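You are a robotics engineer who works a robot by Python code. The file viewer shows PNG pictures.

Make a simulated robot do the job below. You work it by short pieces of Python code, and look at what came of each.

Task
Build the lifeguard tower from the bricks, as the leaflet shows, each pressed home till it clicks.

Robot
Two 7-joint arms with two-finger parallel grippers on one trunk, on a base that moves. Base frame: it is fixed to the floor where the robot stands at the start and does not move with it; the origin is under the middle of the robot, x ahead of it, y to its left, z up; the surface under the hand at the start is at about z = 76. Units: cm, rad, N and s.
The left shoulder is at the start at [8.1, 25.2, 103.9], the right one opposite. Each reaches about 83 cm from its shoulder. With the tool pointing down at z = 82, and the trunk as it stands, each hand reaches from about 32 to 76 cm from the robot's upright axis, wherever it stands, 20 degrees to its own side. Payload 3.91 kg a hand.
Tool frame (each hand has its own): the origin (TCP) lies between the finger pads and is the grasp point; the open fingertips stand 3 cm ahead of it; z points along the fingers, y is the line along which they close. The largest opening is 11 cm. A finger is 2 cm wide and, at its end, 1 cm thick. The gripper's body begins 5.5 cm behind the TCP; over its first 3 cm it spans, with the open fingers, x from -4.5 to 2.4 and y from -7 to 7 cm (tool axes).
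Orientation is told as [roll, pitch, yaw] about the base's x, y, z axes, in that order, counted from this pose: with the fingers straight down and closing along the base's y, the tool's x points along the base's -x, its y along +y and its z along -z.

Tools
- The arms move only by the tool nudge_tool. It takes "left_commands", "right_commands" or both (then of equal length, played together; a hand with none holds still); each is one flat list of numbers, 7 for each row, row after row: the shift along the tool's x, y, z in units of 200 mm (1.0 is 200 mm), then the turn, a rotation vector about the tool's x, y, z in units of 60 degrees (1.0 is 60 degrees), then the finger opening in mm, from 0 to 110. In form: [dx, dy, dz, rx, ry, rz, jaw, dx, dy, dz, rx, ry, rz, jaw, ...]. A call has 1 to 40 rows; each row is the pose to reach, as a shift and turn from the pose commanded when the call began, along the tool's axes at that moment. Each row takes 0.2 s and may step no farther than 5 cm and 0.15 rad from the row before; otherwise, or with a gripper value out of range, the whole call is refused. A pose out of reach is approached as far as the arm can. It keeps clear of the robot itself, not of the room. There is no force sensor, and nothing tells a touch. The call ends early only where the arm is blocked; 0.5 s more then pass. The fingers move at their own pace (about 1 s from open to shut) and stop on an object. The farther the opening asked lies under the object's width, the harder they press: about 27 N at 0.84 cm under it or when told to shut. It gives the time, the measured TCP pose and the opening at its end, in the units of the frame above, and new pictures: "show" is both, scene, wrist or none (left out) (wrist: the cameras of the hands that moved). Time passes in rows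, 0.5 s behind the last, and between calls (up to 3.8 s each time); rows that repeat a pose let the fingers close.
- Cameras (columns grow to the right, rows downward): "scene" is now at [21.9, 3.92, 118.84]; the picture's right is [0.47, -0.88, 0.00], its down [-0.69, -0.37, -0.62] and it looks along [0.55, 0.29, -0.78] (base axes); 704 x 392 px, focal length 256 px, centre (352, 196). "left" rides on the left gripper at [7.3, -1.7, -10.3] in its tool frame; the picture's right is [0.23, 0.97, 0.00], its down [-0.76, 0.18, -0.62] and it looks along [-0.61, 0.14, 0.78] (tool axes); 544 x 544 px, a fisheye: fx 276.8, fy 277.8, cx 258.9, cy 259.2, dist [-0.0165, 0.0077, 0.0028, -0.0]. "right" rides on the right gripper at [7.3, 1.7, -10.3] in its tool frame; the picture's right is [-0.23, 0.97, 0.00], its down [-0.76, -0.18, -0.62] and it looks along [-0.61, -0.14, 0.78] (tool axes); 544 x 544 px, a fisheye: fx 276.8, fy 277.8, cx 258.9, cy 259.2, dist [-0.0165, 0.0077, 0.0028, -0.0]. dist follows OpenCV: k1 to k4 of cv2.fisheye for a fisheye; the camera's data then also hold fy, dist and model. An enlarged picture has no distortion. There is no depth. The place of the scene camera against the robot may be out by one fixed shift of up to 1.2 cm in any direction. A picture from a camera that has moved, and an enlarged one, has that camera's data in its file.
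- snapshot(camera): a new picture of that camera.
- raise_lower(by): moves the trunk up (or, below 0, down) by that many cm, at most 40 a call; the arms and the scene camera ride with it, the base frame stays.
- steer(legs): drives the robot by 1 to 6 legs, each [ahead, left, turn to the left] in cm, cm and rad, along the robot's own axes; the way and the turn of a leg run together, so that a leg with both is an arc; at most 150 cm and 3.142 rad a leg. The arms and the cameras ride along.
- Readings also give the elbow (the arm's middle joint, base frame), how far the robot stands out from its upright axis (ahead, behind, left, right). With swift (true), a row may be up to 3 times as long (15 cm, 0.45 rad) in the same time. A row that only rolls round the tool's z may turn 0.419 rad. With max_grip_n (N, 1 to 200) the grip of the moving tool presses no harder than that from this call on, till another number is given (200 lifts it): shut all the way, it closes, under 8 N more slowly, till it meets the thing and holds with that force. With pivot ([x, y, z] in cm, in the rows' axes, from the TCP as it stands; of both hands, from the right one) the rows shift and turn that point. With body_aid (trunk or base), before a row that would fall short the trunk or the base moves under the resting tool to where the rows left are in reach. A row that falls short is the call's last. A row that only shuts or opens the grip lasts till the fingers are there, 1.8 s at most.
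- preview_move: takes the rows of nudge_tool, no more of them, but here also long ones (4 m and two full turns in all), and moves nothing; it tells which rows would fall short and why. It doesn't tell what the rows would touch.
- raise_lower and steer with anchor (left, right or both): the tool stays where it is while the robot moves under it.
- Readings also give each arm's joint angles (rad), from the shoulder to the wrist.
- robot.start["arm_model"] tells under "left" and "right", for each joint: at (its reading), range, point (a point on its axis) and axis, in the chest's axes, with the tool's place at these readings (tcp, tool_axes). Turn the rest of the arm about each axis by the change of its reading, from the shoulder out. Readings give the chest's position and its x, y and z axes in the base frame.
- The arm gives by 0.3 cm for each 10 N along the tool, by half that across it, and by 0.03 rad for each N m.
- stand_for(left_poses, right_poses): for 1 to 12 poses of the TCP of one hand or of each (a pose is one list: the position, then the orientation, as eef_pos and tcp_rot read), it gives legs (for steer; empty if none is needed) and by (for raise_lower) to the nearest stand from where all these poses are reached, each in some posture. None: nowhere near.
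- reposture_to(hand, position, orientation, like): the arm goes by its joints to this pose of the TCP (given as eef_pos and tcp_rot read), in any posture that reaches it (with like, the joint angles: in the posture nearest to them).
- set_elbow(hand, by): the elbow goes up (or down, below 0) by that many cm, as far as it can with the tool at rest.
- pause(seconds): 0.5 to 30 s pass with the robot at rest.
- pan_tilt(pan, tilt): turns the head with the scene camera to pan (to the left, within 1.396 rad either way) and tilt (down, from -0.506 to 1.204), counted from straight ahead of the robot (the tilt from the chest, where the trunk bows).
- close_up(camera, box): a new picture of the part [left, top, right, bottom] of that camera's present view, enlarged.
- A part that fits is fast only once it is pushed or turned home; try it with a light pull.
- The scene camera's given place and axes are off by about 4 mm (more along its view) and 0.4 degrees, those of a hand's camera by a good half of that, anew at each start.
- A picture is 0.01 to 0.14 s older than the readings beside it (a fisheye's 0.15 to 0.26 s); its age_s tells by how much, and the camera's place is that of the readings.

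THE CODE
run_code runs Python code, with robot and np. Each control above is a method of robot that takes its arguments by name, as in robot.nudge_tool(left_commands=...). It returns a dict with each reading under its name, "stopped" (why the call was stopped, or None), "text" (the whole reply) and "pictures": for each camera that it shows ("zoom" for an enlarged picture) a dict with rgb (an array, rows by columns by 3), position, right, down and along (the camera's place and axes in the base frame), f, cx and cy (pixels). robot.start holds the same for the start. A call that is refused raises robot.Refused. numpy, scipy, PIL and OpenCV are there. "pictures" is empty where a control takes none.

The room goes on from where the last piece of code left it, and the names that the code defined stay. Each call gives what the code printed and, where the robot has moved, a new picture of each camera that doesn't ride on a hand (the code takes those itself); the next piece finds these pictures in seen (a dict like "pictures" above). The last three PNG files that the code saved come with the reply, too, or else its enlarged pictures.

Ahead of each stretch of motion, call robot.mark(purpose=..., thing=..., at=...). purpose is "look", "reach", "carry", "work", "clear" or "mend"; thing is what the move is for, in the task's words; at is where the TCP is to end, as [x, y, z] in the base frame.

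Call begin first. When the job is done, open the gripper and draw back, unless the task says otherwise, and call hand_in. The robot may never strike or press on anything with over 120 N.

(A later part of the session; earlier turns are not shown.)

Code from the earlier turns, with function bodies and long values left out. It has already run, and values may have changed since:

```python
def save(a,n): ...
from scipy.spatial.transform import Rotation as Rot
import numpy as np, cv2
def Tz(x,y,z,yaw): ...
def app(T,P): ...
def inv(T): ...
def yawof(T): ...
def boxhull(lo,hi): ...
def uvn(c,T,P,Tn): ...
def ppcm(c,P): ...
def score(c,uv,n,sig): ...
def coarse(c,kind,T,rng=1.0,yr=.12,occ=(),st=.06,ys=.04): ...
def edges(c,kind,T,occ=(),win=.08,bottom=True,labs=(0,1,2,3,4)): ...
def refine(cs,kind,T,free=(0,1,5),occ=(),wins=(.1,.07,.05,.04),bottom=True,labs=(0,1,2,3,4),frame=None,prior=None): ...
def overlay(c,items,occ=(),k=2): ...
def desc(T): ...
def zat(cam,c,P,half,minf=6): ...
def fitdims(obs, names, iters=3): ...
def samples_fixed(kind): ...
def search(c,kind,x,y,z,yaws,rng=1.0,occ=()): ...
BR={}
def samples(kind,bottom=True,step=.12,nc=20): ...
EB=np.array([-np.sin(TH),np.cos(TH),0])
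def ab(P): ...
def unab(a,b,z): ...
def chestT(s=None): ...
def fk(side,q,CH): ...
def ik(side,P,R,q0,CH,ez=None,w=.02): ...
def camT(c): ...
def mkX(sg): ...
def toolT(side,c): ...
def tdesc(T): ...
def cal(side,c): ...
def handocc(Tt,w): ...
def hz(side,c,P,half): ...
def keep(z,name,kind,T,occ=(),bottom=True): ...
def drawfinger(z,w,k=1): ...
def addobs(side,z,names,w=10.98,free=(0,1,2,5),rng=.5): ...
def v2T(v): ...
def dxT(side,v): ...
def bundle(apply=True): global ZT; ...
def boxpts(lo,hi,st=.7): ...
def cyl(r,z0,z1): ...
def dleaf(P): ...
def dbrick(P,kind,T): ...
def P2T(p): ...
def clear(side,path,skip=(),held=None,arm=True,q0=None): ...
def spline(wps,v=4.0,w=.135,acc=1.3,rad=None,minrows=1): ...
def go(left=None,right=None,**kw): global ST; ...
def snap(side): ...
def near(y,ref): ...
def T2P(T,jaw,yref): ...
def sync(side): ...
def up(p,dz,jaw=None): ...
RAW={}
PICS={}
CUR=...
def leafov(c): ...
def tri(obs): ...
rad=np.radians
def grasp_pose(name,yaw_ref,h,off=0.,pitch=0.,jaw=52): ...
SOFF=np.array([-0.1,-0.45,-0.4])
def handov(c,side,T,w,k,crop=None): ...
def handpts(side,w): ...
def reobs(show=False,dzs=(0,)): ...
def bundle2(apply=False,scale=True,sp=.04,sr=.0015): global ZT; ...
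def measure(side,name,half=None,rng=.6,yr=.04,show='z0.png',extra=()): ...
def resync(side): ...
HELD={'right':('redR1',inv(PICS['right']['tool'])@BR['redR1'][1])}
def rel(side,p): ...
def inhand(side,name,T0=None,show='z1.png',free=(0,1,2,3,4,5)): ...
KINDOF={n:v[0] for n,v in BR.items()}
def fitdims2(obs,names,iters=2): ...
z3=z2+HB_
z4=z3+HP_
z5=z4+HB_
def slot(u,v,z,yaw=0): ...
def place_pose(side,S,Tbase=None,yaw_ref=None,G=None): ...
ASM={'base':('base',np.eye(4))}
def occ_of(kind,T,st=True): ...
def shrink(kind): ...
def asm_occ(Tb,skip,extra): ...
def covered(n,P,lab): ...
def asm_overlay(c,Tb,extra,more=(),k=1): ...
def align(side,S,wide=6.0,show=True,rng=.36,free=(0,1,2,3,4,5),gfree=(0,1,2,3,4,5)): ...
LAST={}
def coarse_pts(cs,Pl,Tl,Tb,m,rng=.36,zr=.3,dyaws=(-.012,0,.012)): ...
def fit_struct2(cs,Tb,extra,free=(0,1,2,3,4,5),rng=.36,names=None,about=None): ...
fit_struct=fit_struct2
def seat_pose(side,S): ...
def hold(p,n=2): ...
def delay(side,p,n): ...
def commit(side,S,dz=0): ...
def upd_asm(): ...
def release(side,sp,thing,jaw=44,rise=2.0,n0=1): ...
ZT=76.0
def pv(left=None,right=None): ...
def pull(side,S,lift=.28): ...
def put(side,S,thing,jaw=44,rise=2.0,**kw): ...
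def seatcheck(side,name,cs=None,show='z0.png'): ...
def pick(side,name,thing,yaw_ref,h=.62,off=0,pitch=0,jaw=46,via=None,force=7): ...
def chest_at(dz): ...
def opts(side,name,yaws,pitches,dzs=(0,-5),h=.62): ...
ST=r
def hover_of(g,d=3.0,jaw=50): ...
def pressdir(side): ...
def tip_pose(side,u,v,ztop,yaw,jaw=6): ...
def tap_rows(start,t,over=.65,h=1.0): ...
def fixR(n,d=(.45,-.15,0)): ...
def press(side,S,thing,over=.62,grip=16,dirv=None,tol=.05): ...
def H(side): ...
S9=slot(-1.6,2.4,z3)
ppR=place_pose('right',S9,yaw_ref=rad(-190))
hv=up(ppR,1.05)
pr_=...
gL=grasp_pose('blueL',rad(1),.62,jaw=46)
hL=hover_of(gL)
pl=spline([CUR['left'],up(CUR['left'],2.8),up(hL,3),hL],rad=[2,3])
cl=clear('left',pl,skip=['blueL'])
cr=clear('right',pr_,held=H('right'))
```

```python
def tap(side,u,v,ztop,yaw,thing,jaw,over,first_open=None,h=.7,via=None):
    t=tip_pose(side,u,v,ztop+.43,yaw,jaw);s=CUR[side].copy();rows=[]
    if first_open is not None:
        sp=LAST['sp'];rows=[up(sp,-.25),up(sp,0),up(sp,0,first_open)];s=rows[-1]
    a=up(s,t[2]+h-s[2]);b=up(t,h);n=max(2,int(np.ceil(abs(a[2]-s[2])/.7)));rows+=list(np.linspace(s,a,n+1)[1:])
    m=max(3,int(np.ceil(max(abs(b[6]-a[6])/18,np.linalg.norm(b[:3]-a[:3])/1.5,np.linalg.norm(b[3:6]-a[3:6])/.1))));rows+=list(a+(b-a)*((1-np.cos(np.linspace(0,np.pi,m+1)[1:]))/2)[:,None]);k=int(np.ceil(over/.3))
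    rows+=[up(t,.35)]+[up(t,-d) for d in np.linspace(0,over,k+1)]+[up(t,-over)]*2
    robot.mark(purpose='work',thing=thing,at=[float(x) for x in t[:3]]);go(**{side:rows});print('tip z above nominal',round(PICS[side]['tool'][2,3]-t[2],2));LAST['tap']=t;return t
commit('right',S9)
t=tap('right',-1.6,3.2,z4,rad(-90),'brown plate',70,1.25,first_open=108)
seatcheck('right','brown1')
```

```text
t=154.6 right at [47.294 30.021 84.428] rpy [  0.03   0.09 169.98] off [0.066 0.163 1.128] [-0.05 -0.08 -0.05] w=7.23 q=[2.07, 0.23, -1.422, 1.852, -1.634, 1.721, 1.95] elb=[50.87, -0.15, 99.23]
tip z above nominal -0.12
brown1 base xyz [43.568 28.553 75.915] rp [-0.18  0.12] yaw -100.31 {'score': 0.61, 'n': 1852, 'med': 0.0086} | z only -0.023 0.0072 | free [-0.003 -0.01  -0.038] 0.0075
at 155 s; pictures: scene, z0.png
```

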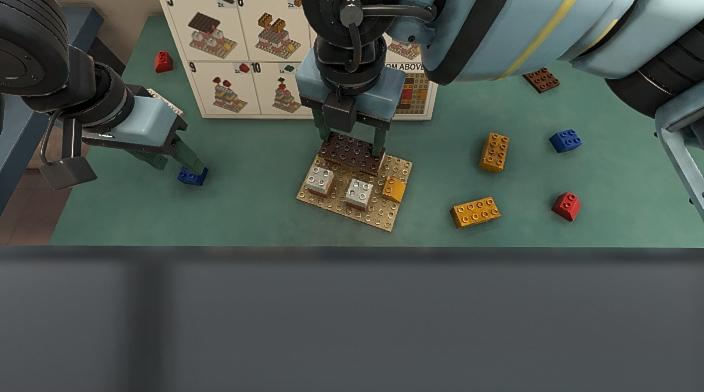

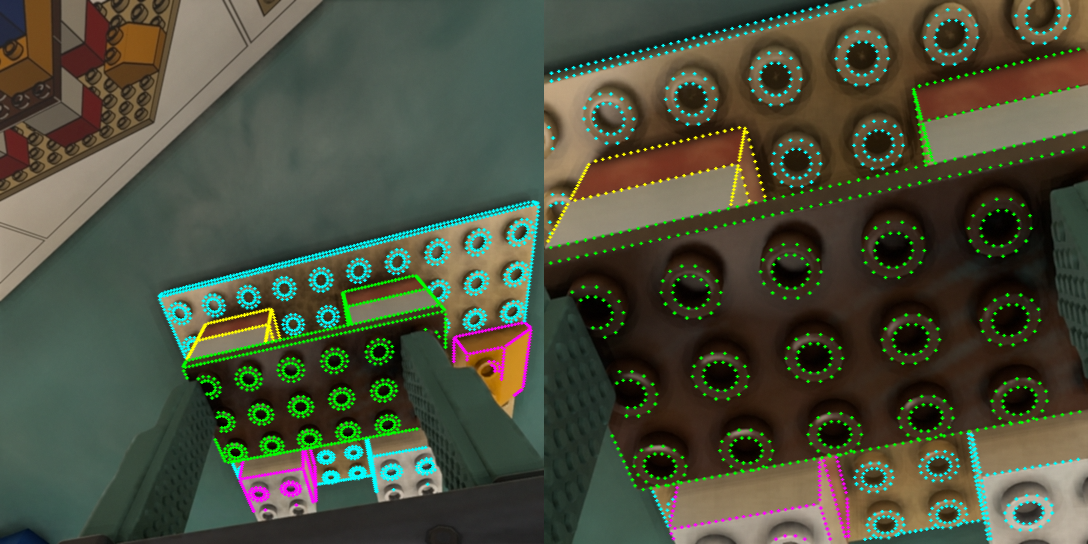

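```python
def seatcheck(side,name,cs=None,show='z0.png',half=7):
    k,S=ASM[name];Tb=BR['base'][1];P=app(Tb@S,[0,0,1])
    if side=='scene':
        c0=robot.snapshot(camera='scene')['pictures']['scene'];cs=[zat('scene',c0,P,half)];extra=[];Tb=Tz(*SOFF,0)@Tb
        if S[2,3]>4: cs.append(zat('scene',c0,app(Tb,[0,0,1]),7))
        for s_ in('left','right'): extra+=handocc(Tz(*SOFF,0)@P2T(CUR[s_]),ST[s_+'_width'])+[(boxhull([-5,-5,-25],[5,5,-12]),Tz(*SOFF,0)@P2T(CUR[s_]))]
    else:
        Tt=PICS[side]['tool'];extra=handocc(Tt,ST[side+'_width']+.12);cs=cs or [hz(side,RAW[side],P+Tt[:3,0]*1.5,6.5),hz(side,RAW[side],P+Tt[:3,0]*.6,3.2)]
    T,info=fit_struct(cs,Tb,extra,names=[n for n in ASM if n!=name],about=S[:3,3]);oc=asm_occ(T,name,extra)
    T1,i1=refine(cs,k,T@S,free=(2,),occ=oc,wins=(.08,.05,.04),bottom=False,labs=(0,1,2));T2,i2=refine(cs,k,T1,free=(2,3,4),occ=oc,wins=(.05,.04),bottom=False,labs=(0,1,2));E=inv(T@S)@T2
    print(name,side,'base',desc(T),info,'| z only',(inv(T@S)@T1)[2,3].round(3),i1['n'],i1['med'],'| z, tilt',E[2,3].round(3),np.degrees(Rot.from_matrix(E[:3,:3]).as_euler('xyz'))[:2].round(2))
    if show: save(np.hstack([asm_overlay(c,T,extra) for c in cs]),show)
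    if side=='scene' and info['n']>1500 and info['score']>.5: BR['base'][1]=Tz(T[0,3]+.17,T[1,3]+.42,76.0,yawof(T)+rad(.27));upd_asm()
    return T
fixR('brown2')
gR=grasp_pose('brown2',rad(-235),.08,off=-.8,jaw=110);hR=hover_of(gR,2.6,110);print(gR)
t=LAST['tap'];pr_=spline([CUR['right'],up(t,3),np.r_[unab(55,-4,87),0,0,rad(-210),100],up(hR,2.5),hR],rad=[2,10,2.5])
cr=clear('right',pr_,skip=['brown2']);print(len(pr_),cr)
assert pv(right=pr_) and all(v[0]>2 for k,v in cr[0].items() if k in('leaf','wall','forearm-leaf'))
robot.mark(purpose='reach',thing='brown plate',at=[float(x) for x in gR[:3]])
r=go(right=hold(pr_))
for n in('whiteL2','brown1'): seatcheck('scene',n,show='z2.png')
measure('right','brown2',show='z0.png');okR=pick('right','brown2','brown plate',rad(-235),h=.08,off=-.8,jaw=110)
```

```text
[ 73.094  -2.249  79.08    0.      0.     -4.096 110.   ]
16 ({'brown1': (0.0, (0, 'finger')), 'whiteR1': (0.3, (0, 'finger')), 'whiteL1': (0.3, (0, 'finger')), 'redR1': (2.2, (0, 'finger')), 'redL1': (2.2, (0, 'finger')), 'slopeY': (2.9, (0, 'finger'))}, array([ 2.04,  0.76, -1.38,  1.22, -1.69,  1.63,  1.57]))
preview: every row is in reach
t=158.4 right at [73.227 -2.222 81.653] rpy [  0.17  -0.07 125.38] off [ 0.134  0.027 -0.027] [-0.05  0.18  0.05] w=10.85 q=[2.073, 0.773, -1.424, 1.229, -1.663, 1.618, 1.569] elb=[46.52, -17.61, 99.48]
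whiteL2 scene base xyz [43.372 28.101 75.775] rp [-0.43 -0.12] yaw -100.63 {'score': 0.59, 'n': 2608, 'med': 0.0113} | z only 0.015 262 0.0077 | z, tilt 0.017 [ 0.49 -0.23]
brown1 scene base xyz [43.376 28.102 75.783] rp [-0.4  -0.14] yaw -100.65 {'score': 0.62, 'n': 3732, 'med': 0.0099} | z only -0.003 1657 0.0104 | z, tilt -0.003 [-0.06  0.03]
brown2 xyz [73.674 -2.77  76.017] rp [0. 0.] yaw 35.44 score 0.52 972 0.0081 moved [0.12 0.13 0.02]
clearance {}
t=160.9 right at [73.098 -2.181 79.062] rpy [  0.23  -0.07 125.47] off [ 0.022 -0.035 -0.061] [-0.07  0.23  0.08] w=9.57 q=[2.03, 0.768, -1.431, 1.223, -1.681, 1.573, 1.567] elb=[46.35, -17.73, 98.37]
in hand brown2 pos [ 0.807 -0.005  3.084] world xyz [73.558 -2.839 75.978] rp [-0.04 -0.24] yaw 35.43 score 0.58 987 0.0078
HELD
at 161 s; pictures: scene, z2.png, z0.png, z1.png
```

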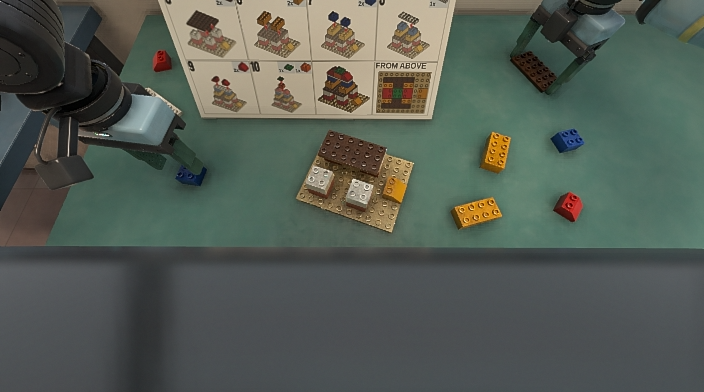

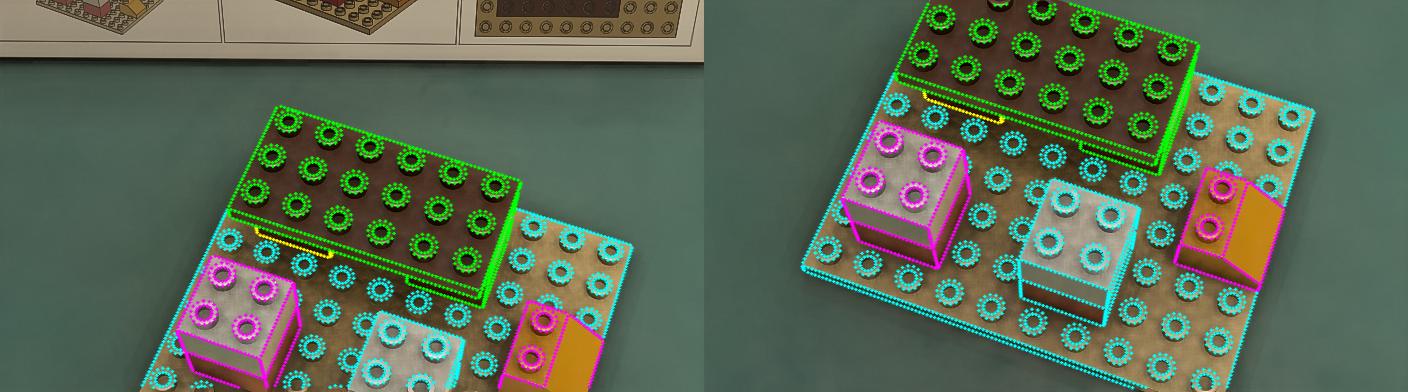

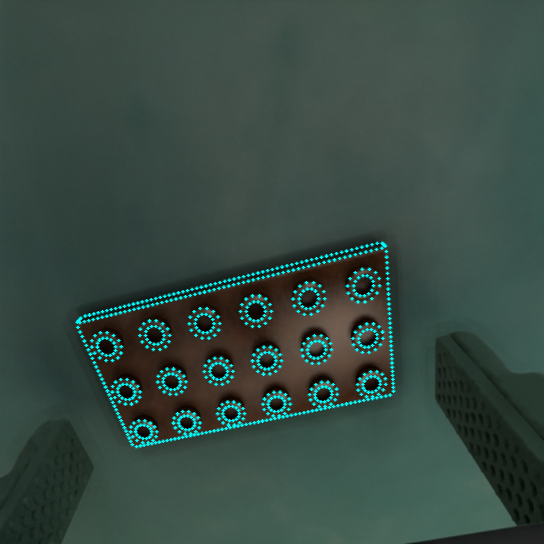

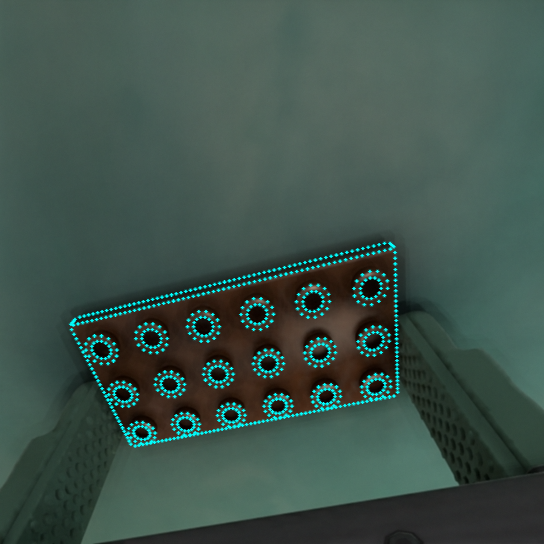

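```python
S10=slot(-1.6,-2.4,z3);ppR=place_pose('right',S10,yaw_ref=rad(-190));vdir=BR['base'][1][:3,1];hv=up(ppR,1.35);hv[:3]-=.15*vdir
pr_=spline([CUR['right'],up(CUR['right'],6),np.r_[unab(50,2,87.5),0,0,rad(-200),0],up(hv,2.2),hv],rad=[3,9,2])
cr=clear('right',pr_,held=H('right'));print(len(pr_),cr)
assert pv(right=pr_)
robot.mark(purpose='carry',thing='brown plate',at=[float(x) for x in ppR[:3]])
r=go(right=hold(pr_),max_grip_n=12)
T,E=align('right',S10,wide=7)
```

```text
17 ({'brown1': (0.3, (16, 'brick')), 'whiteR2': (0.9, (16, 'brick')), 'whiteL2': (1.0, (16, 'brick')), 'whiteR1': (2.0, (16, 'brick')), 'whiteL1': (2.0, (16, 'brick')), 'redR2': (2.8, (16, 'brick')), 'redL2': (2.9, (16, 'brick')), 'slopeY': (3.1, (16, 'finger')), 'redR1': (3.4, (16, 'brick')), 'redL1': (3.4, (16, 'brick'))}, array([ 2.06,  0.16, -1.4 ,  2.02, -1.61,  1.76,  2.19]))
preview: every row is in reach
t=164.8 right at [40.712 30.848 84.936] rpy [  0.2   -0.25 169.35] off [0.18  0.153 0.022] [-0.15  0.28 -0.3 ] w=9.53 q=[2.101, 0.168, -1.456, 2.002, -1.587, 1.695, 2.183] elb=[50.61, 1.62, 100.18]
in hand brown2 pos [ 0.796 -0.007  3.092] world xyz [41.481 30.699 81.84 ] rp [ 0.18 -0.23] yaw 79.39 score 0.64 1016 0.0087
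base xyz [43.65  28.558 76.081] rp [-0.14  0.11] yaw -100.41 {'score': 0.61, 'n': 2301, 'med': 0.0141}
>> brick minus slot (slot axes): [-0.125 -0.135  1.27 ] tilt/yaw [ 0.03 -0.12 -0.2 ]
at 165 s; pictures: scene, z0.png
```

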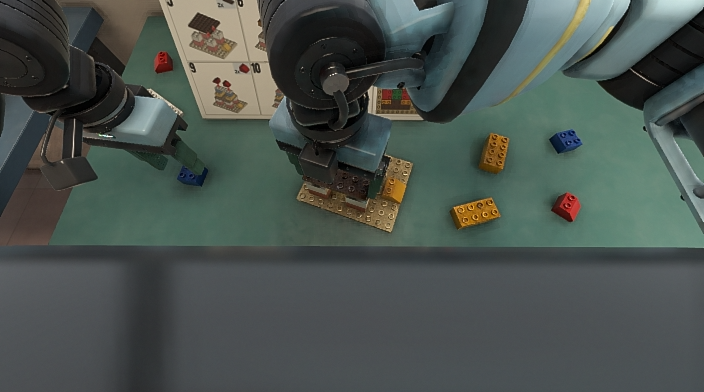

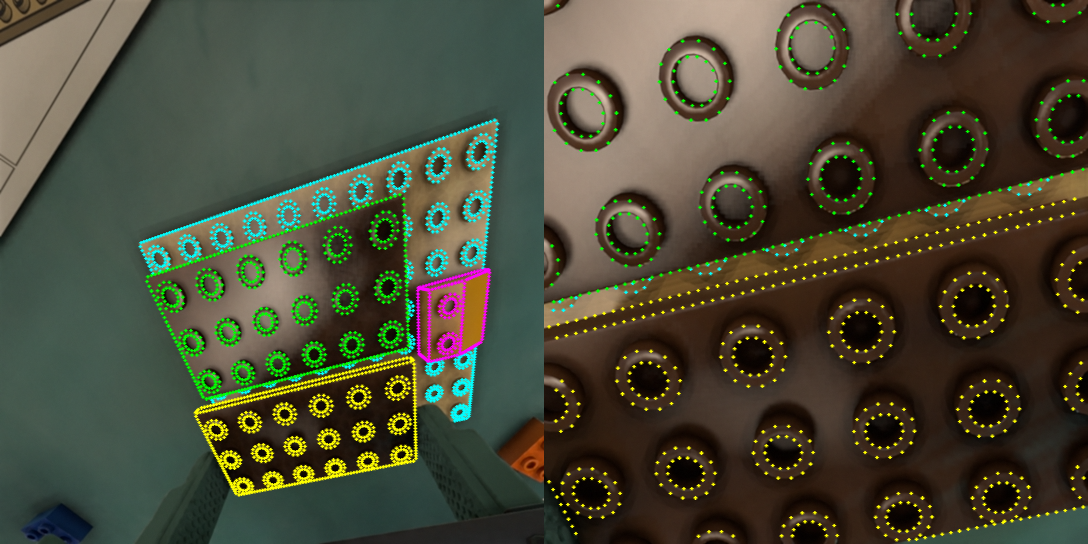

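```python
sp=seat_pose('right',S10);b=np.r_[-.13*vdir,0,0,0,0]
go(right=[up(sp,1.0)+b,up(sp,.75)+b,up(sp,.57)+b,up(sp,.57)+b,up(sp,.57)+b]);T,E=align('right',S10,wide=7)
assert E[2,3]<.7 and E[2,3]>.42
ok=press('right',S10,'brown plate',over=.6,grip=16)
```

```text
t=165.9 right at [40.697 30.685 84.235] rpy [  0.13   0.01 169.58] off [0.186 0.113 0.022] [-0.13  0.02 -0.28] w=9.53 q=[2.119, 0.173, -1.478, 2.014, -1.587, 1.672, 2.187] elb=[50.55, 1.76, 100.31]
in hand brown2 pos [ 0.801 -0.008  3.09 ] world xyz [41.486 30.541 81.145] rp [-0.07 -0.27] yaw 79.63 score 0.62 1012 0.0075
base xyz [43.715 28.558 76.035] rp [-0.27  0.03] yaw -100.47 {'score': 0.57, 'n': 2137, 'med': 0.0188}
>> brick minus slot (slot axes): [ 0.052 -0.177  0.616] tilt/yaw [-0.34 -0.24  0.1 ]
t=167.8 right at [40.803 30.748 83.774] rpy [ -0.12   0.15 169.54] off [0.111 0.155 0.778] [ 0.09 -0.17 -0.22] w=9.53 q=[2.11, 0.175, -1.485, 2.009, -1.602, 1.665, 2.18] elb=[50.85, 1.59, 99.85]
in hand brown2 pos [ 0.804 -0.007  3.089] world xyz [41.603 30.613 80.687] rp [-0.2  -0.49] yaw 79.60 score 0.65 992 0.0074
base xyz [43.671 28.622 75.957] rp [-0.2  0.2] yaw -100.45 {'score': 0.65, 'n': 2223, 'med': 0.0115}
>> brick minus slot (slot axes): [ 0.    -0.011  0.237] tilt/yaw [-0.39 -0.29  0.05]
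NOT SEATED
at 168 s; pictures: scene, z0.png
```

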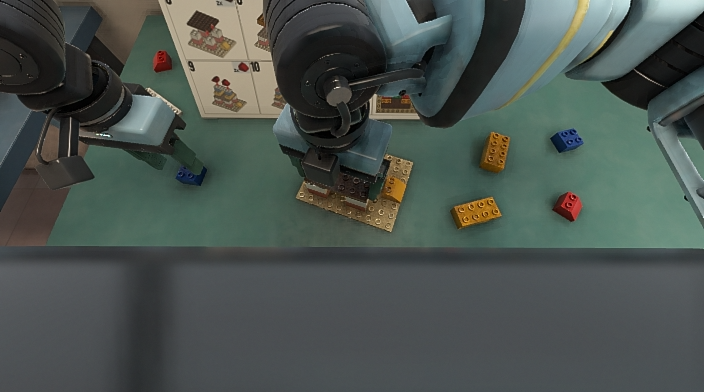

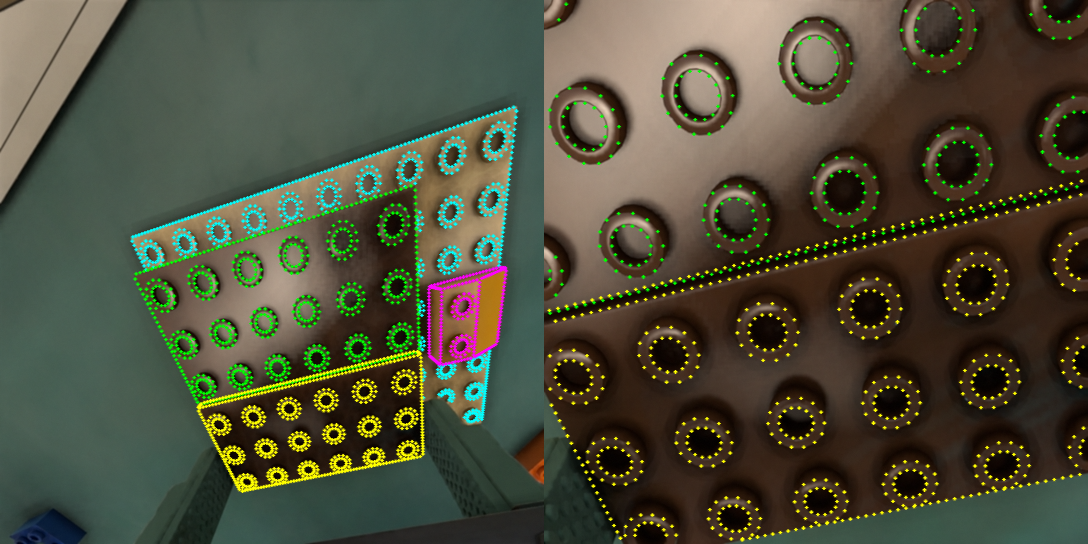

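```python
LAST['sp'][2]+=.2;commit('right',S10)
t=tap('right',-1.6,-3.2,z4,rad(-90),'brown plate',70,1.35,first_open=108,h=.85)
seatcheck('right','brown2')
```

```text
t=171.7 right at [40.925 30.951 84.369] rpy [ -0.04   0.1  169.66] off [0.11  0.176 1.169] [ 0.02 -0.1   0.11] w=7.36 q=[2.117, 0.168, -1.47, 1.995, -1.587, 1.679, 2.171] elb=[50.74, 1.81, 100.3]
tip z above nominal -0.18
brown2 right base xyz [43.661 28.34  75.837] rp [-0.1   0.08] yaw -100.15 {'score': 0.64, 'n': 2234, 'med': 0.0134} | z only -0.01 1517 0.0102 | z, tilt -0.011 [0.36 0.28]
at 172 s; pictures: scene, z0.png
```

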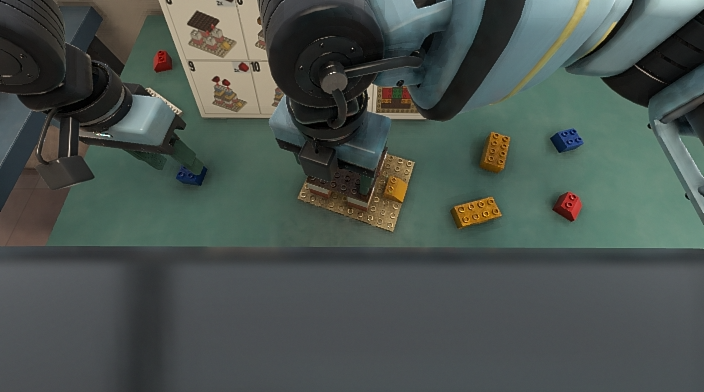

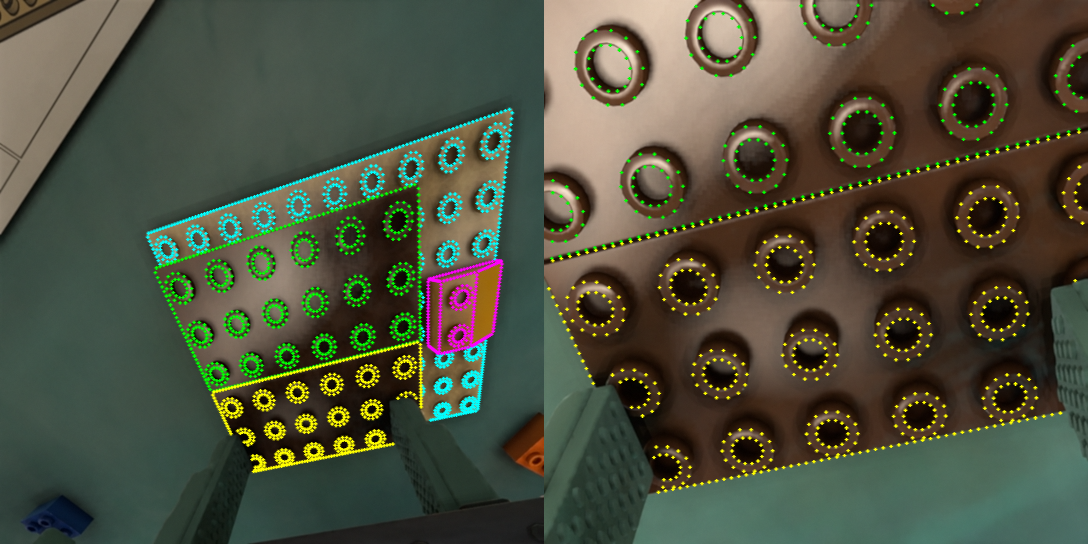

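```python
BR['yel1'][1]=Tz(52.45,6.25,ZT,rad(-12.6));BR['yel2'][1]=Tz(40.95,9.65,ZT,rad(-65.6))
CUR['right'][:2]+=[.1,.08]
gR=grasp_pose('yel1',rad(-192),.62,jaw=46);hR=hover_of(gR);print(gR)
t=LAST['tap'];pr_=spline([CUR['right'],up(t,2.2),up(hR,4),hR],rad=[1.5,3])
cr=clear('right',pr_,skip=['yel1']);print(len(pr_),cr)
assert pv(right=pr_) and all(v[0]>2 for k,v in cr[0].items() if k in('leaf','wall','forearm-leaf'))
robot.mark(purpose='reach',thing='yellow 2x4 brick',at=[float(x) for x in gR[:3]])
r=go(right=hold(pr_))
for n in('brown1','brown2'): seatcheck('scene',n,show='z2.png')
measure('right','yel1',show='z0.png');okR=pick('right','yel1','yellow 2x4 brick',rad(-192))
```

```text
[52.45   6.25  79.62   0.     0.    -3.362 46.   ]
12 ({'brown2': (0.0, (0, 'finger')), 'whiteR2': (0.1, (0, 'finger')), 'whiteL2': (0.1, (0, 'finger')), 'redR2': (2.1, (0, 'finger')), 'redL2': (2.1, (0, 'finger')), 'brown1': (2.2, (4, 'finger')), 'whiteR1': (2.8, (3, 'finger')), 'slopeY': (2.9, (0, 'finger'))}, array([ 2.09,  0.97, -1.47,  2.15, -1.6 ,  1.62,  1.56]))
preview: every row is in reach
t=174.6 right at [52.377  6.151 82.569] rpy [ -0.08  -0.13 167.28] off [-0.073 -0.099 -0.051] [ 0.11  0.11 -0.12] w=5.06 q=[2.023, 0.972, -1.403, 2.152, -1.618, 1.649, 1.56] elb=[42.29, -23.19, 98.97]
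brown1 scene base xyz [43.424 27.915 75.766] rp [-0.38 -0.01] yaw -100.36 {'score': 0.58, 'n': 3893, 'med': 0.0129} | z only 0.001 1663 0.0119 | z, tilt 0.0 [-0.29 -0.08]
brown2 scene base xyz [43.421 27.915 75.774] rp [-0.36 -0.01] yaw -100.38 {'score': 0.6, 'n': 4528, 'med': 0.0113} | z only -0.01 1801 0.0163 | z, tilt -0.012 [-0.67 -0.21]
yel1 xyz [52.525  6.186 75.965] rp [0. 0.] yaw -12.36 score 0.65 592 0.0083 moved [ 0.07 -0.06 -0.03]
clearance {}
t=177.2 right at [52.528  6.283 79.546] rpy [ -0.01  -0.12 167.58] off [-0.07  -0.002 -0.091] [ 0.04  0.12 -0.17] w=3.13 q=[1.963, 0.967, -1.431, 2.142, -1.688, 1.604, 1.546] elb=[42.55, -22.99, 97.93]
in hand yel1 pos [ 0.049 -0.015  3.616] world xyz [52.571  6.289 75.93 ] rp [-0.16  0.19] yaw -12.53 score 0.67 514 0.0064
HELD
at 177 s; pictures: scene, z2.png, z0.png, z1.png
```

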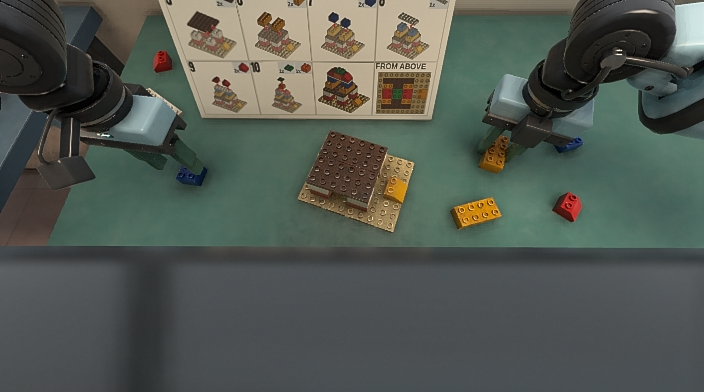

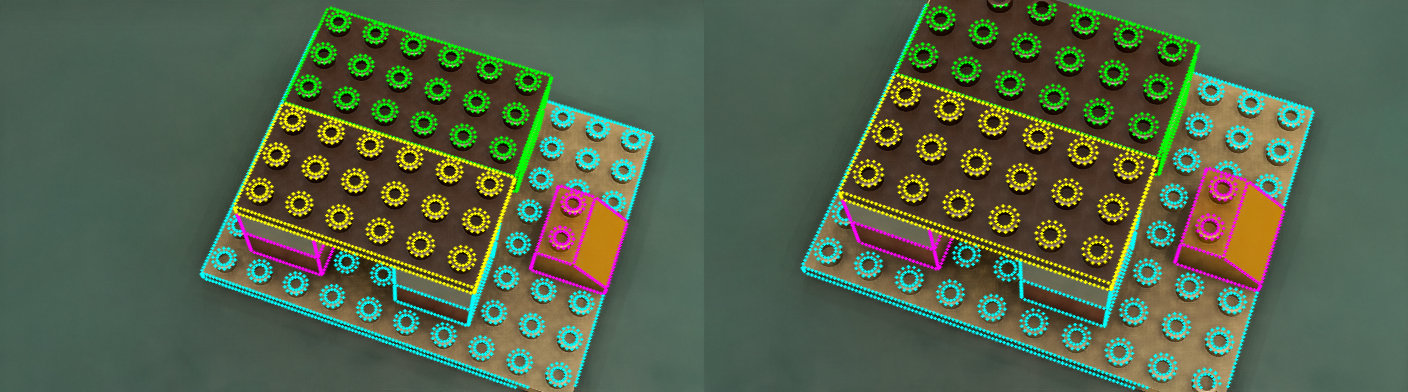

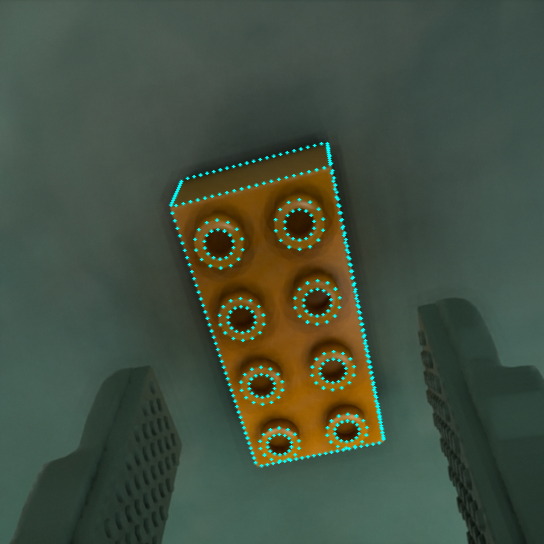

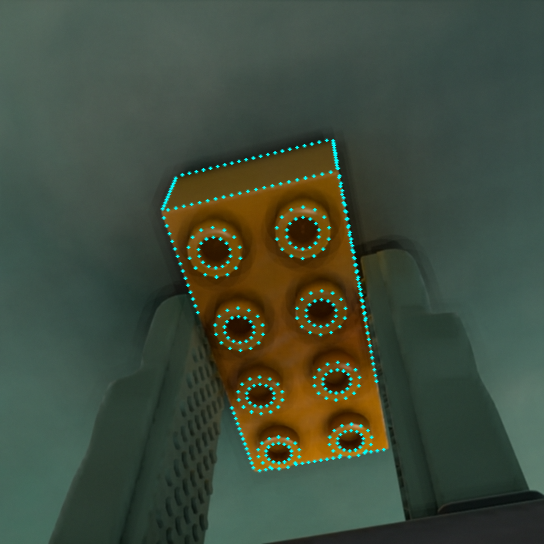

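```python
S11=slot(-4.8,0,z4,np.pi/2);ppR=place_pose('right',S11,yaw_ref=rad(-190));hv=up(ppR,1.05)
pr_=spline([CUR['right'],up(CUR['right'],7.5),up(hv,2),hv],rad=[4,1.8])
cr=clear('right',pr_,held=H('right'));print(len(pr_),cr)
assert pv(right=pr_)
robot.mark(purpose='carry',thing='yellow 2x4 brick',at=[float(x) for x in ppR[:3]])
r=go(right=hold(pr_),max_grip_n=14)
T,E=align('right',S11)
assert np.hypot(*E[:2,3])<.5 and LAST['T'] is not None
ok=press('right',S11,'yellow 2x4 brick',over=.6,grip=16)
```

```text
12 ({'brown1': (0.6, (11, 'brick')), 'brown2': (0.6, (11, 'brick')), 'whiteL1': (1.3, (11, 'brick')), 'whiteL2': (1.3, (11, 'brick')), 'whiteR1': (2.9, (11, 'finger')), 'whiteR2': (2.9, (11, 'finger')), 'redL1': (3.2, (11, 'brick')), 'redL2': (3.2, (11, 'brick'))}, array([ 2.03,  0.11, -1.35,  1.84, -1.65,  1.8 ,  2.04]))
preview: every row is in reach
t=180.1 right at [44.375 33.135 85.808] rpy [  0.18  -0.1  169.78] off [-0.007  0.081  0.022] [-0.16  0.13 -0.23] w=3.09 q=[2.14, 0.131, -1.449, 1.836, -1.571, 1.693, 2.051] elb=[50.48, 3.0, 101.22]
in hand yel1 pos [0.071 0.013 3.599] world xyz [44.434 33.1   82.209] rp [-0.43 -0.01] yaw -10.18 score 0.64 480 0.0068
base xyz [43.674 28.364 75.976] rp [-0.04  0.07] yaw -100.11 {'score': 0.64, 'n': 2300, 'med': 0.0104}
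>> brick minus slot (slot axes): [-0.086  0.004  1.107] tilt/yaw [-0.5  -0.05 -0.08]
t=181.0 right at [44.287 33.032 85.176] rpy [  0.22  -0.25 169.79] off [-0.179 -0.005 -0.103] [-0.17  0.29 -0.3 ] w=3.09 q=[2.131, 0.134, -1.457, 1.84, -1.581, 1.688, 2.047] elb=[50.7, 2.91, 100.35]
in hand yel1 pos [0.07  0.009 3.603] world xyz [44.337 32.999 81.572] rp [-0.42  0.13] yaw -10.22 score 0.67 482 0.0073
base xyz [43.533 28.358 75.939] rp [-0.15  0.12] yaw -100.17 {'score': 0.64, 'n': 2257, 'med': 0.0107}
>> brick minus slot (slot axes): [-0.043 -0.079  0.504] tilt/yaw [-0.53 -0.03 -0.06]
t=182.9 right at [44.481 33.037 84.93 ] rpy [ -0.05   0.32 169.73] off [-0.04  -0.07   0.755] [-0.01 -0.33 -0.41] w=3.07 q=[2.128, 0.133, -1.463, 1.838, -1.595, 1.682, 2.047] elb=[50.69, 3.25, 100.4]
in hand yel1 pos [0.069 0.013 3.601] world xyz [44.568 33.011 81.329] rp [-0.16 -0.41] yaw -10.26 score 0.69 480 0.0067
base xyz [43.702 28.302 75.9  ] rp [-0.03  0.03] yaw -100.31 {'score': 0.63, 'n': 2180, 'med': 0.0105}
>> brick minus slot (slot axes): [ 0.006 -0.009  0.306] tilt/yaw [-0.19 -0.45  0.06]
NOT SEATED
at 183 s; pictures: scene, z0.png
```

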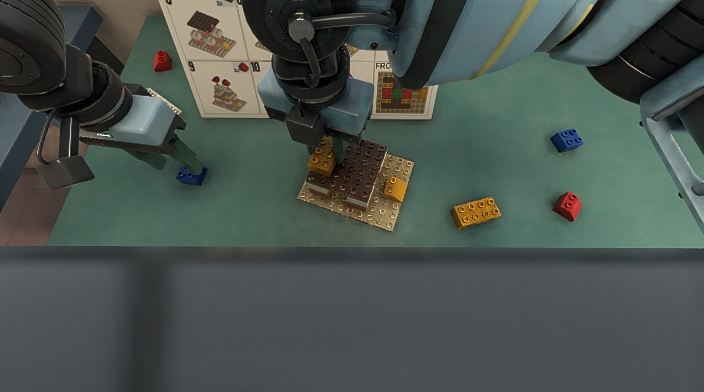

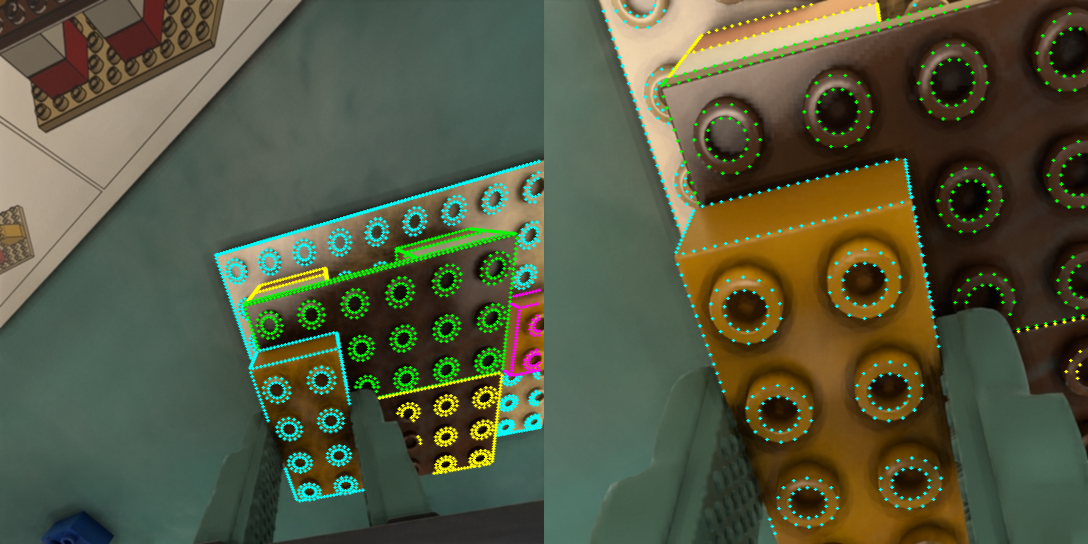

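```python
LAST['sp'][2]+=.25;commit('right',S11)
t=tap('right',-4.8,0,z5,rad(-90),'yellow 2x4 brick',5,1.45,first_open=42,h=.85)
seatcheck('right','yel1')
```

```text
t=187.0 right at [44.585 33.035 86.495] rpy [ -0.14   0.15 169.51] off [0.023 0.011 1.475] [ 0.11 -0.17 -0.18] w=0.59 q=[2.145, 0.134, -1.436, 1.834, -1.569, 1.703, 2.049] elb=[50.67, 2.9, 101.04]
tip z above nominal 0.03
yel1 right base xyz [43.703 28.506 76.018] rp [-0.11  0.04] yaw -100.23 {'score': 0.63, 'n': 2729, 'med': 0.0106} | z only 0.022 329 0.01 | z, tilt 0.048 [0.2  0.54]
at 187 s; pictures: scene, z0.png
```

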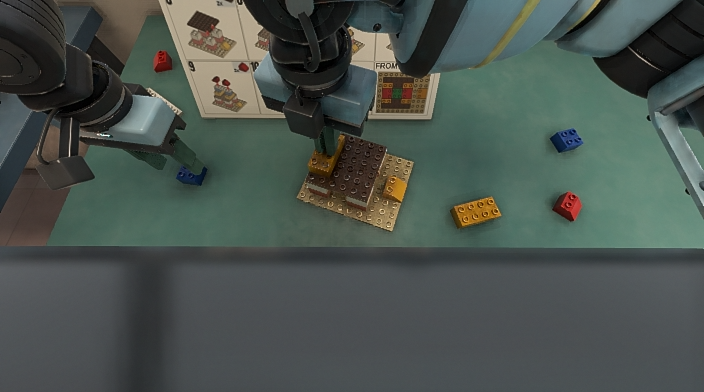

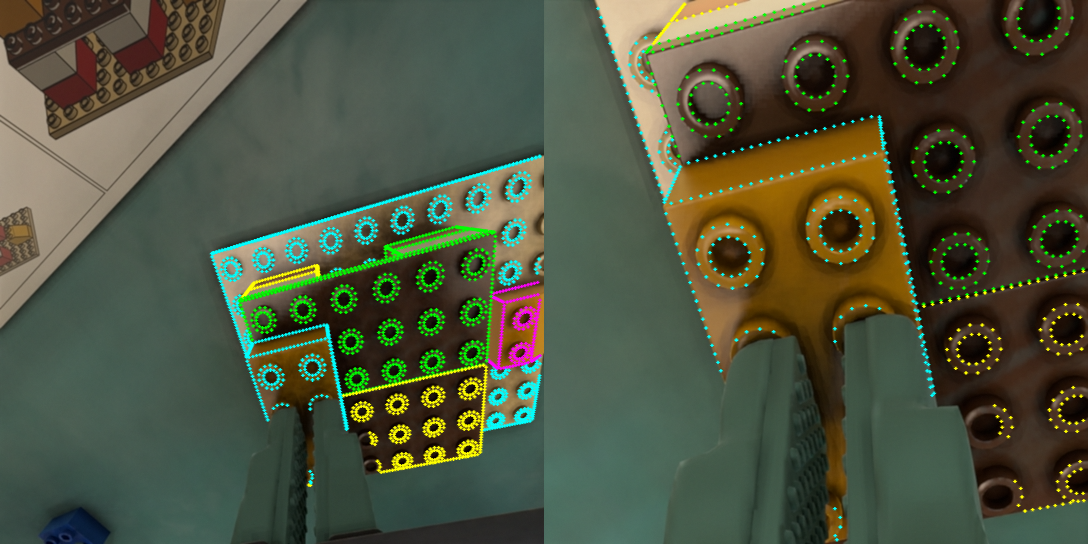

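```python
qR=np.array(ST['right_joint angles']);t=LAST['tap']
for yw,pt in((-245.6,0),(-245.6,-10),(-155.6,-8)):
    gR=grasp_pose('yel2',rad(yw),.62,pitch=rad(pt),jaw=46);hR=hover_of(gR)
    pr_=spline([CUR['right'],up(t,2.2),up(hR,5),hR],rad=[1.5,3]);print(yw,pt,clear('right',np.vstack([pr_,gR]),skip=['yel2','yel1'])[1]);pv(right=np.vstack([pr_,gR]))
```

```text
-245.6 0 [ 2.15  0.89 -1.68  2.5  -1.69  1.5   2.92]
preview: every row is in reach
-245.6 -10 [ 2.14  1.03 -1.68  2.49 -1.63  1.34  2.76]
preview: every row is in reach
-155.6 -8 [ 2.15  0.85 -1.67  2.39 -1.54  1.54  1.28]
preview: every row is in reach
at 187 s; pictures: scene
```

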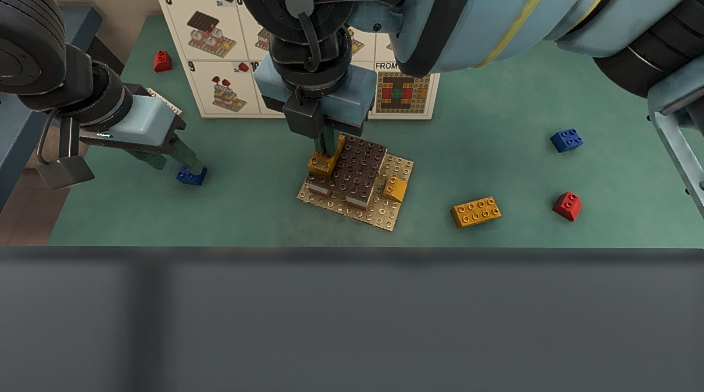

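```python
gR=grasp_pose('yel2',rad(-155.6),.6,pitch=rad(-6),jaw=78);hR=hover_of(gR,3,80)
pr_=spline([CUR['right'],up(t,2.0),np.r_[unab(45,10,88.5),0,rad(-4),rad(-168),60],up(hR,2),hR],rad=[1.5,5,2]);print(clear('right',pr_,skip=['yel2','yel1']))
assert pv(right=pr_)
robot.mark(purpose='reach',thing='yellow 2x4 brick',at=[float(x) for x in gR[:3]])
r=go(right=hold(pr_))
seatcheck('scene','yel1',show='z2.png')
measure('right','yel2',show='z0.png');okR=pick('right','yel2','yellow 2x4 brick',rad(-155.6),h=.6,pitch=rad(-6),jaw=78)
```

```text
({'brown1': (1.3, (0, 'finger')), 'brown2': (1.3, (0, 'finger')), 'whiteL1': (2.1, (0, 'finger')), 'whiteL2': (2.1, (0, 'finger'))}, array([ 2.13,  0.86, -1.54,  2.42, -1.49,  1.62,  1.3 ]))
preview: every row is in reach
t=189.7 right at [41.296  9.872 82.685] rpy [   0.06   -6.03 -155.55] off [ 0.061  0.092 -0.003] [-0.06  0.    0.06] w=8.23 q=[1.951, 0.852, -1.356, 2.424, -1.532, 1.74, 1.307] elb=[44.54, -19.86, 97.58]
yel1 scene base xyz [43.446 27.996 75.757] rp [-0.43 -0.12] yaw -100.49 {'score': 0.58, 'n': 4751, 'med': 0.0119} | z only 0.01 845 0.0113 | z, tilt 0.013 [ 0.15 -0.32]
yel2 xyz [41.05   9.579 75.932] rp [0. 0.] yaw -65.30 score 0.7 554 0.0059 moved [ 0.1  -0.07 -0.07]
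clearance {}
t=192.3 right at [41.181  9.795 79.67 ] rpy [   0.05   -5.99 -155.55] off [-0.093  0.177  0.047] [-0.05 -0.03 -0.19] w=6.32 q=[1.915, 0.862, -1.426, 2.421, -1.623, 1.691, 1.288] elb=[44.12, -20.4, 96.26]
in hand yel2 pos [0.089 0.019 3.677] world xyz [40.922  9.653 76.004] rp [-0.12  0.15] yaw -65.38 score 0.62 515 0.005
HELD
at 192 s; pictures: scene, z2.png, z0.png, z1.png
```

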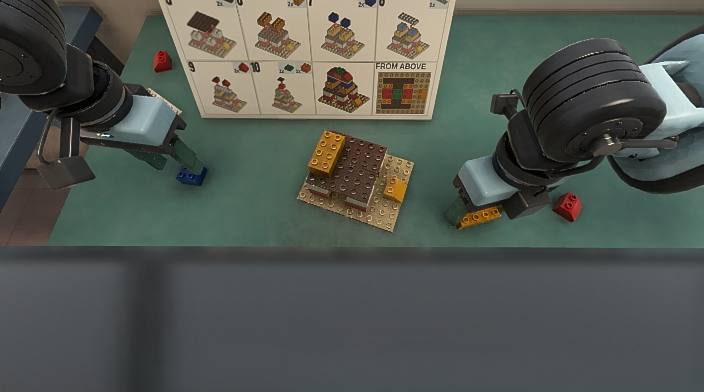

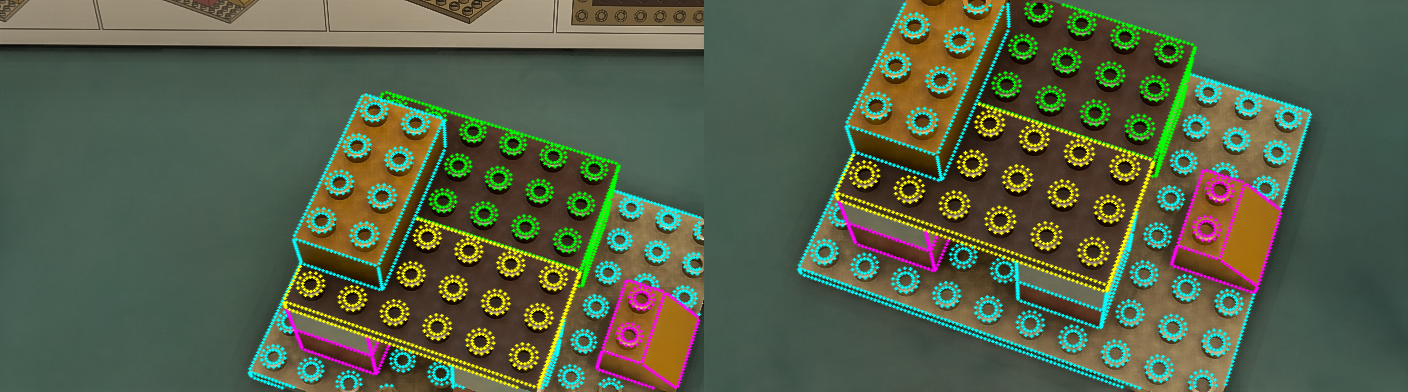

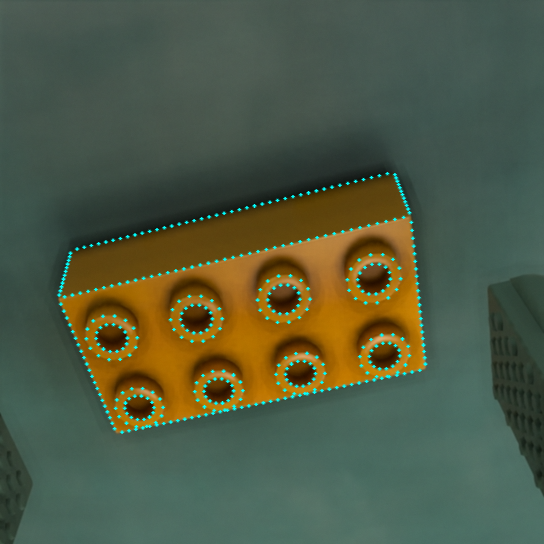

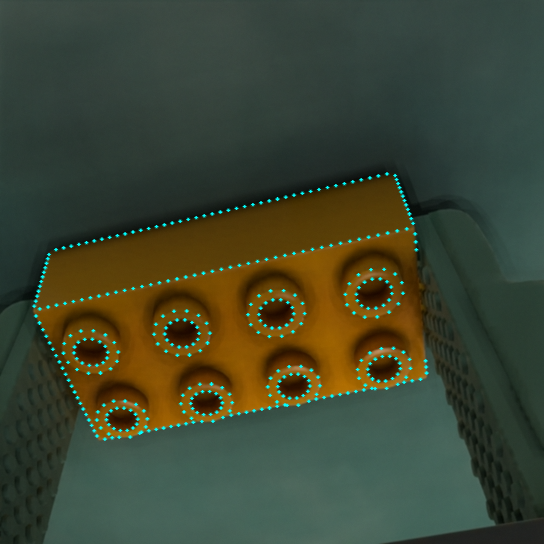

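```python
S12=slot(1.6,0,z4,np.pi/2);ppR=place_pose('right',S12,yaw_ref=rad(-100));hv=up(ppR,1.05)
pr_=spline([CUR['right'],up(CUR['right'],7.8),up(hv,1.8),hv],rad=[3.5,1.8])
cr=clear('right',pr_,held=H('right'));print(len(pr_),cr)
assert pv(right=pr_)
robot.mark(purpose='carry',thing='yellow 2x4 brick',at=[float(x) for x in ppR[:3]])
r=go(right=hold(pr_),max_grip_n=14)
T,E=align('right',S12)
assert np.hypot(*E[:2,3])<.5
ok=press('right',S12,'yellow 2x4 brick',over=.6,grip=16)
```

```text
12 ({'brown1': (0.6, (11, 'brick')), 'brown2': (0.6, (11, 'brick')), 'whiteR1': (1.3, (11, 'brick')), 'whiteR2': (1.3, (11, 'brick')), 'redR1': (3.2, (11, 'brick')), 'redR2': (3.2, (11, 'brick')), 'yel1': (3.2, (10, 'brick'))}, array([ 1.98,  0.21, -1.3 ,  1.98, -1.61,  1.95,  0.52]))
preview: every row is in reach
t=195.2 right at [43.325 27.164 85.867] rpy [  -0.12   -6.08 -100.61] off [-0.042  0.028  0.031] [-0.05  0.13 -0.25] w=6.29 q=[2.222, 0.251, -1.539, 1.981, -1.456, 1.684, 0.518] elb=[50.82, -0.91, 104.02]
in hand yel2 pos [ 0.102 -0.002  3.669] world xyz [43.262 26.883 82.208] rp [-0.06  0.24] yaw -10.42 score 0.66 502 0.0048
base xyz [43.612 28.484 75.927] rp [-0.1 -0. ] yaw -100.22 {'score': 0.64, 'n': 2519, 'med': 0.013}
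>> brick minus slot (slot axes): [-0.072 -0.038  1.16 ] tilt/yaw [-0.06  0.14 -0.21]
t=196.1 right at [43.411 27.257 85.199] rpy [  -0.08   -6.03 -100.2 ] off [-0.03   0.096 -0.077] [-0.01  0.08 -0.03] w=6.29 q=[2.215, 0.251, -1.548, 1.979, -1.468, 1.679, 0.506] elb=[51.08, -0.85, 103.45]
in hand yel2 pos [ 0.101 -0.003  3.672] world xyz [43.353 26.978 81.537] rp [-0.01  0.23] yaw -10.01 score 0.7 498 0.0046
base xyz [43.658 28.556 75.838] rp [-0.06  0.07] yaw -100.25 {'score': 0.63, 'n': 2447, 'med': 0.0134}
>> brick minus slot (slot axes): [-0.025 -0.     0.58 ] tilt/yaw [-0.08  0.17  0.24]
t=198.0 right at [43.441 27.287 84.996] rpy [   0.21   -5.93 -100.45] off [-0.021  0.16   0.897] [ 0.03 -0.22 -0.01] w=6.27 q=[2.208, 0.251, -1.552, 1.979, -1.48, 1.674, 0.51] elb=[50.8, -1.1, 103.15]
in hand yel2 pos [ 0.093 -0.006  3.672] world xyz [43.396 27.003 81.334] rp [-0.05 -0.01] yaw -10.28 score 0.7 502 0.0049
base xyz [43.672 28.593 75.924] rp [-0.11  0.13] yaw -100.24 {'score': 0.63, 'n': 2408, 'med': 0.0131}
>> brick minus slot (slot axes): [ 0.    -0.001  0.293] tilt/yaw [-0.18 -0.12 -0.04]
NOT SEATED
at 198 s; pictures: scene, z0.png
```

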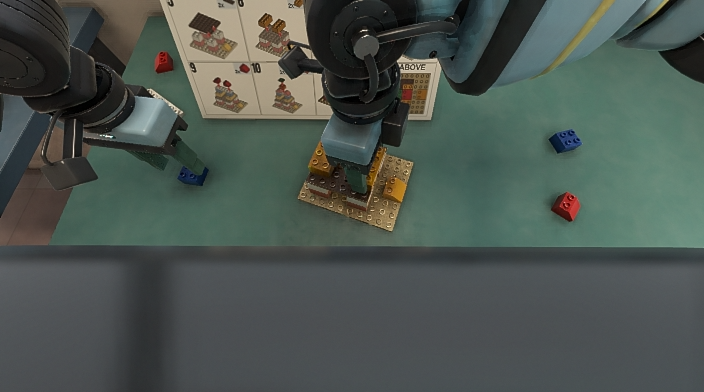

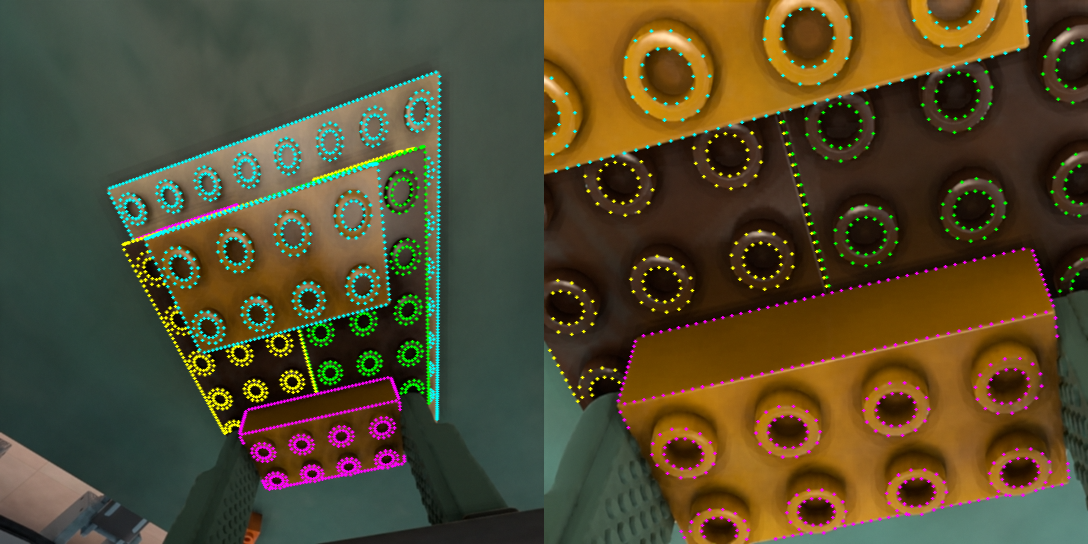

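```python
LAST['sp'][2]+=.25;commit('right',S12)
t=tap('right',1.6,0,z5,0,'yellow 2x4 brick',38,1.45,first_open=74,h=.9)
seatcheck('right','yel2',show='z2.png')
gR=grasp_pose('blueR',rad(-65),.62,jaw=46)
```

```text
t=202.1 right at [43.443 26.971 86.488] rpy [  -0.07    0.11 -100.43] off [ 0.056 -0.047  1.468] [ 0.12  0.05 -0.19] w=3.86 q=[2.203, 0.312, -1.497, 2.046, -1.51, 1.628, 0.515] elb=[50.97, -3.0, 103.21]
tip z above nominal 0.02
yel2 right base xyz [43.417 28.492 76.045] rp [-0.22 -0.26] yaw -100.76 {'score': 0.59, 'n': 2841, 'med': 0.0129} | z only -0.007 581 0.0093 | z, tilt -0.01 [ 0.27 -0.03]
at 202 s; pictures: scene, z2.png
```

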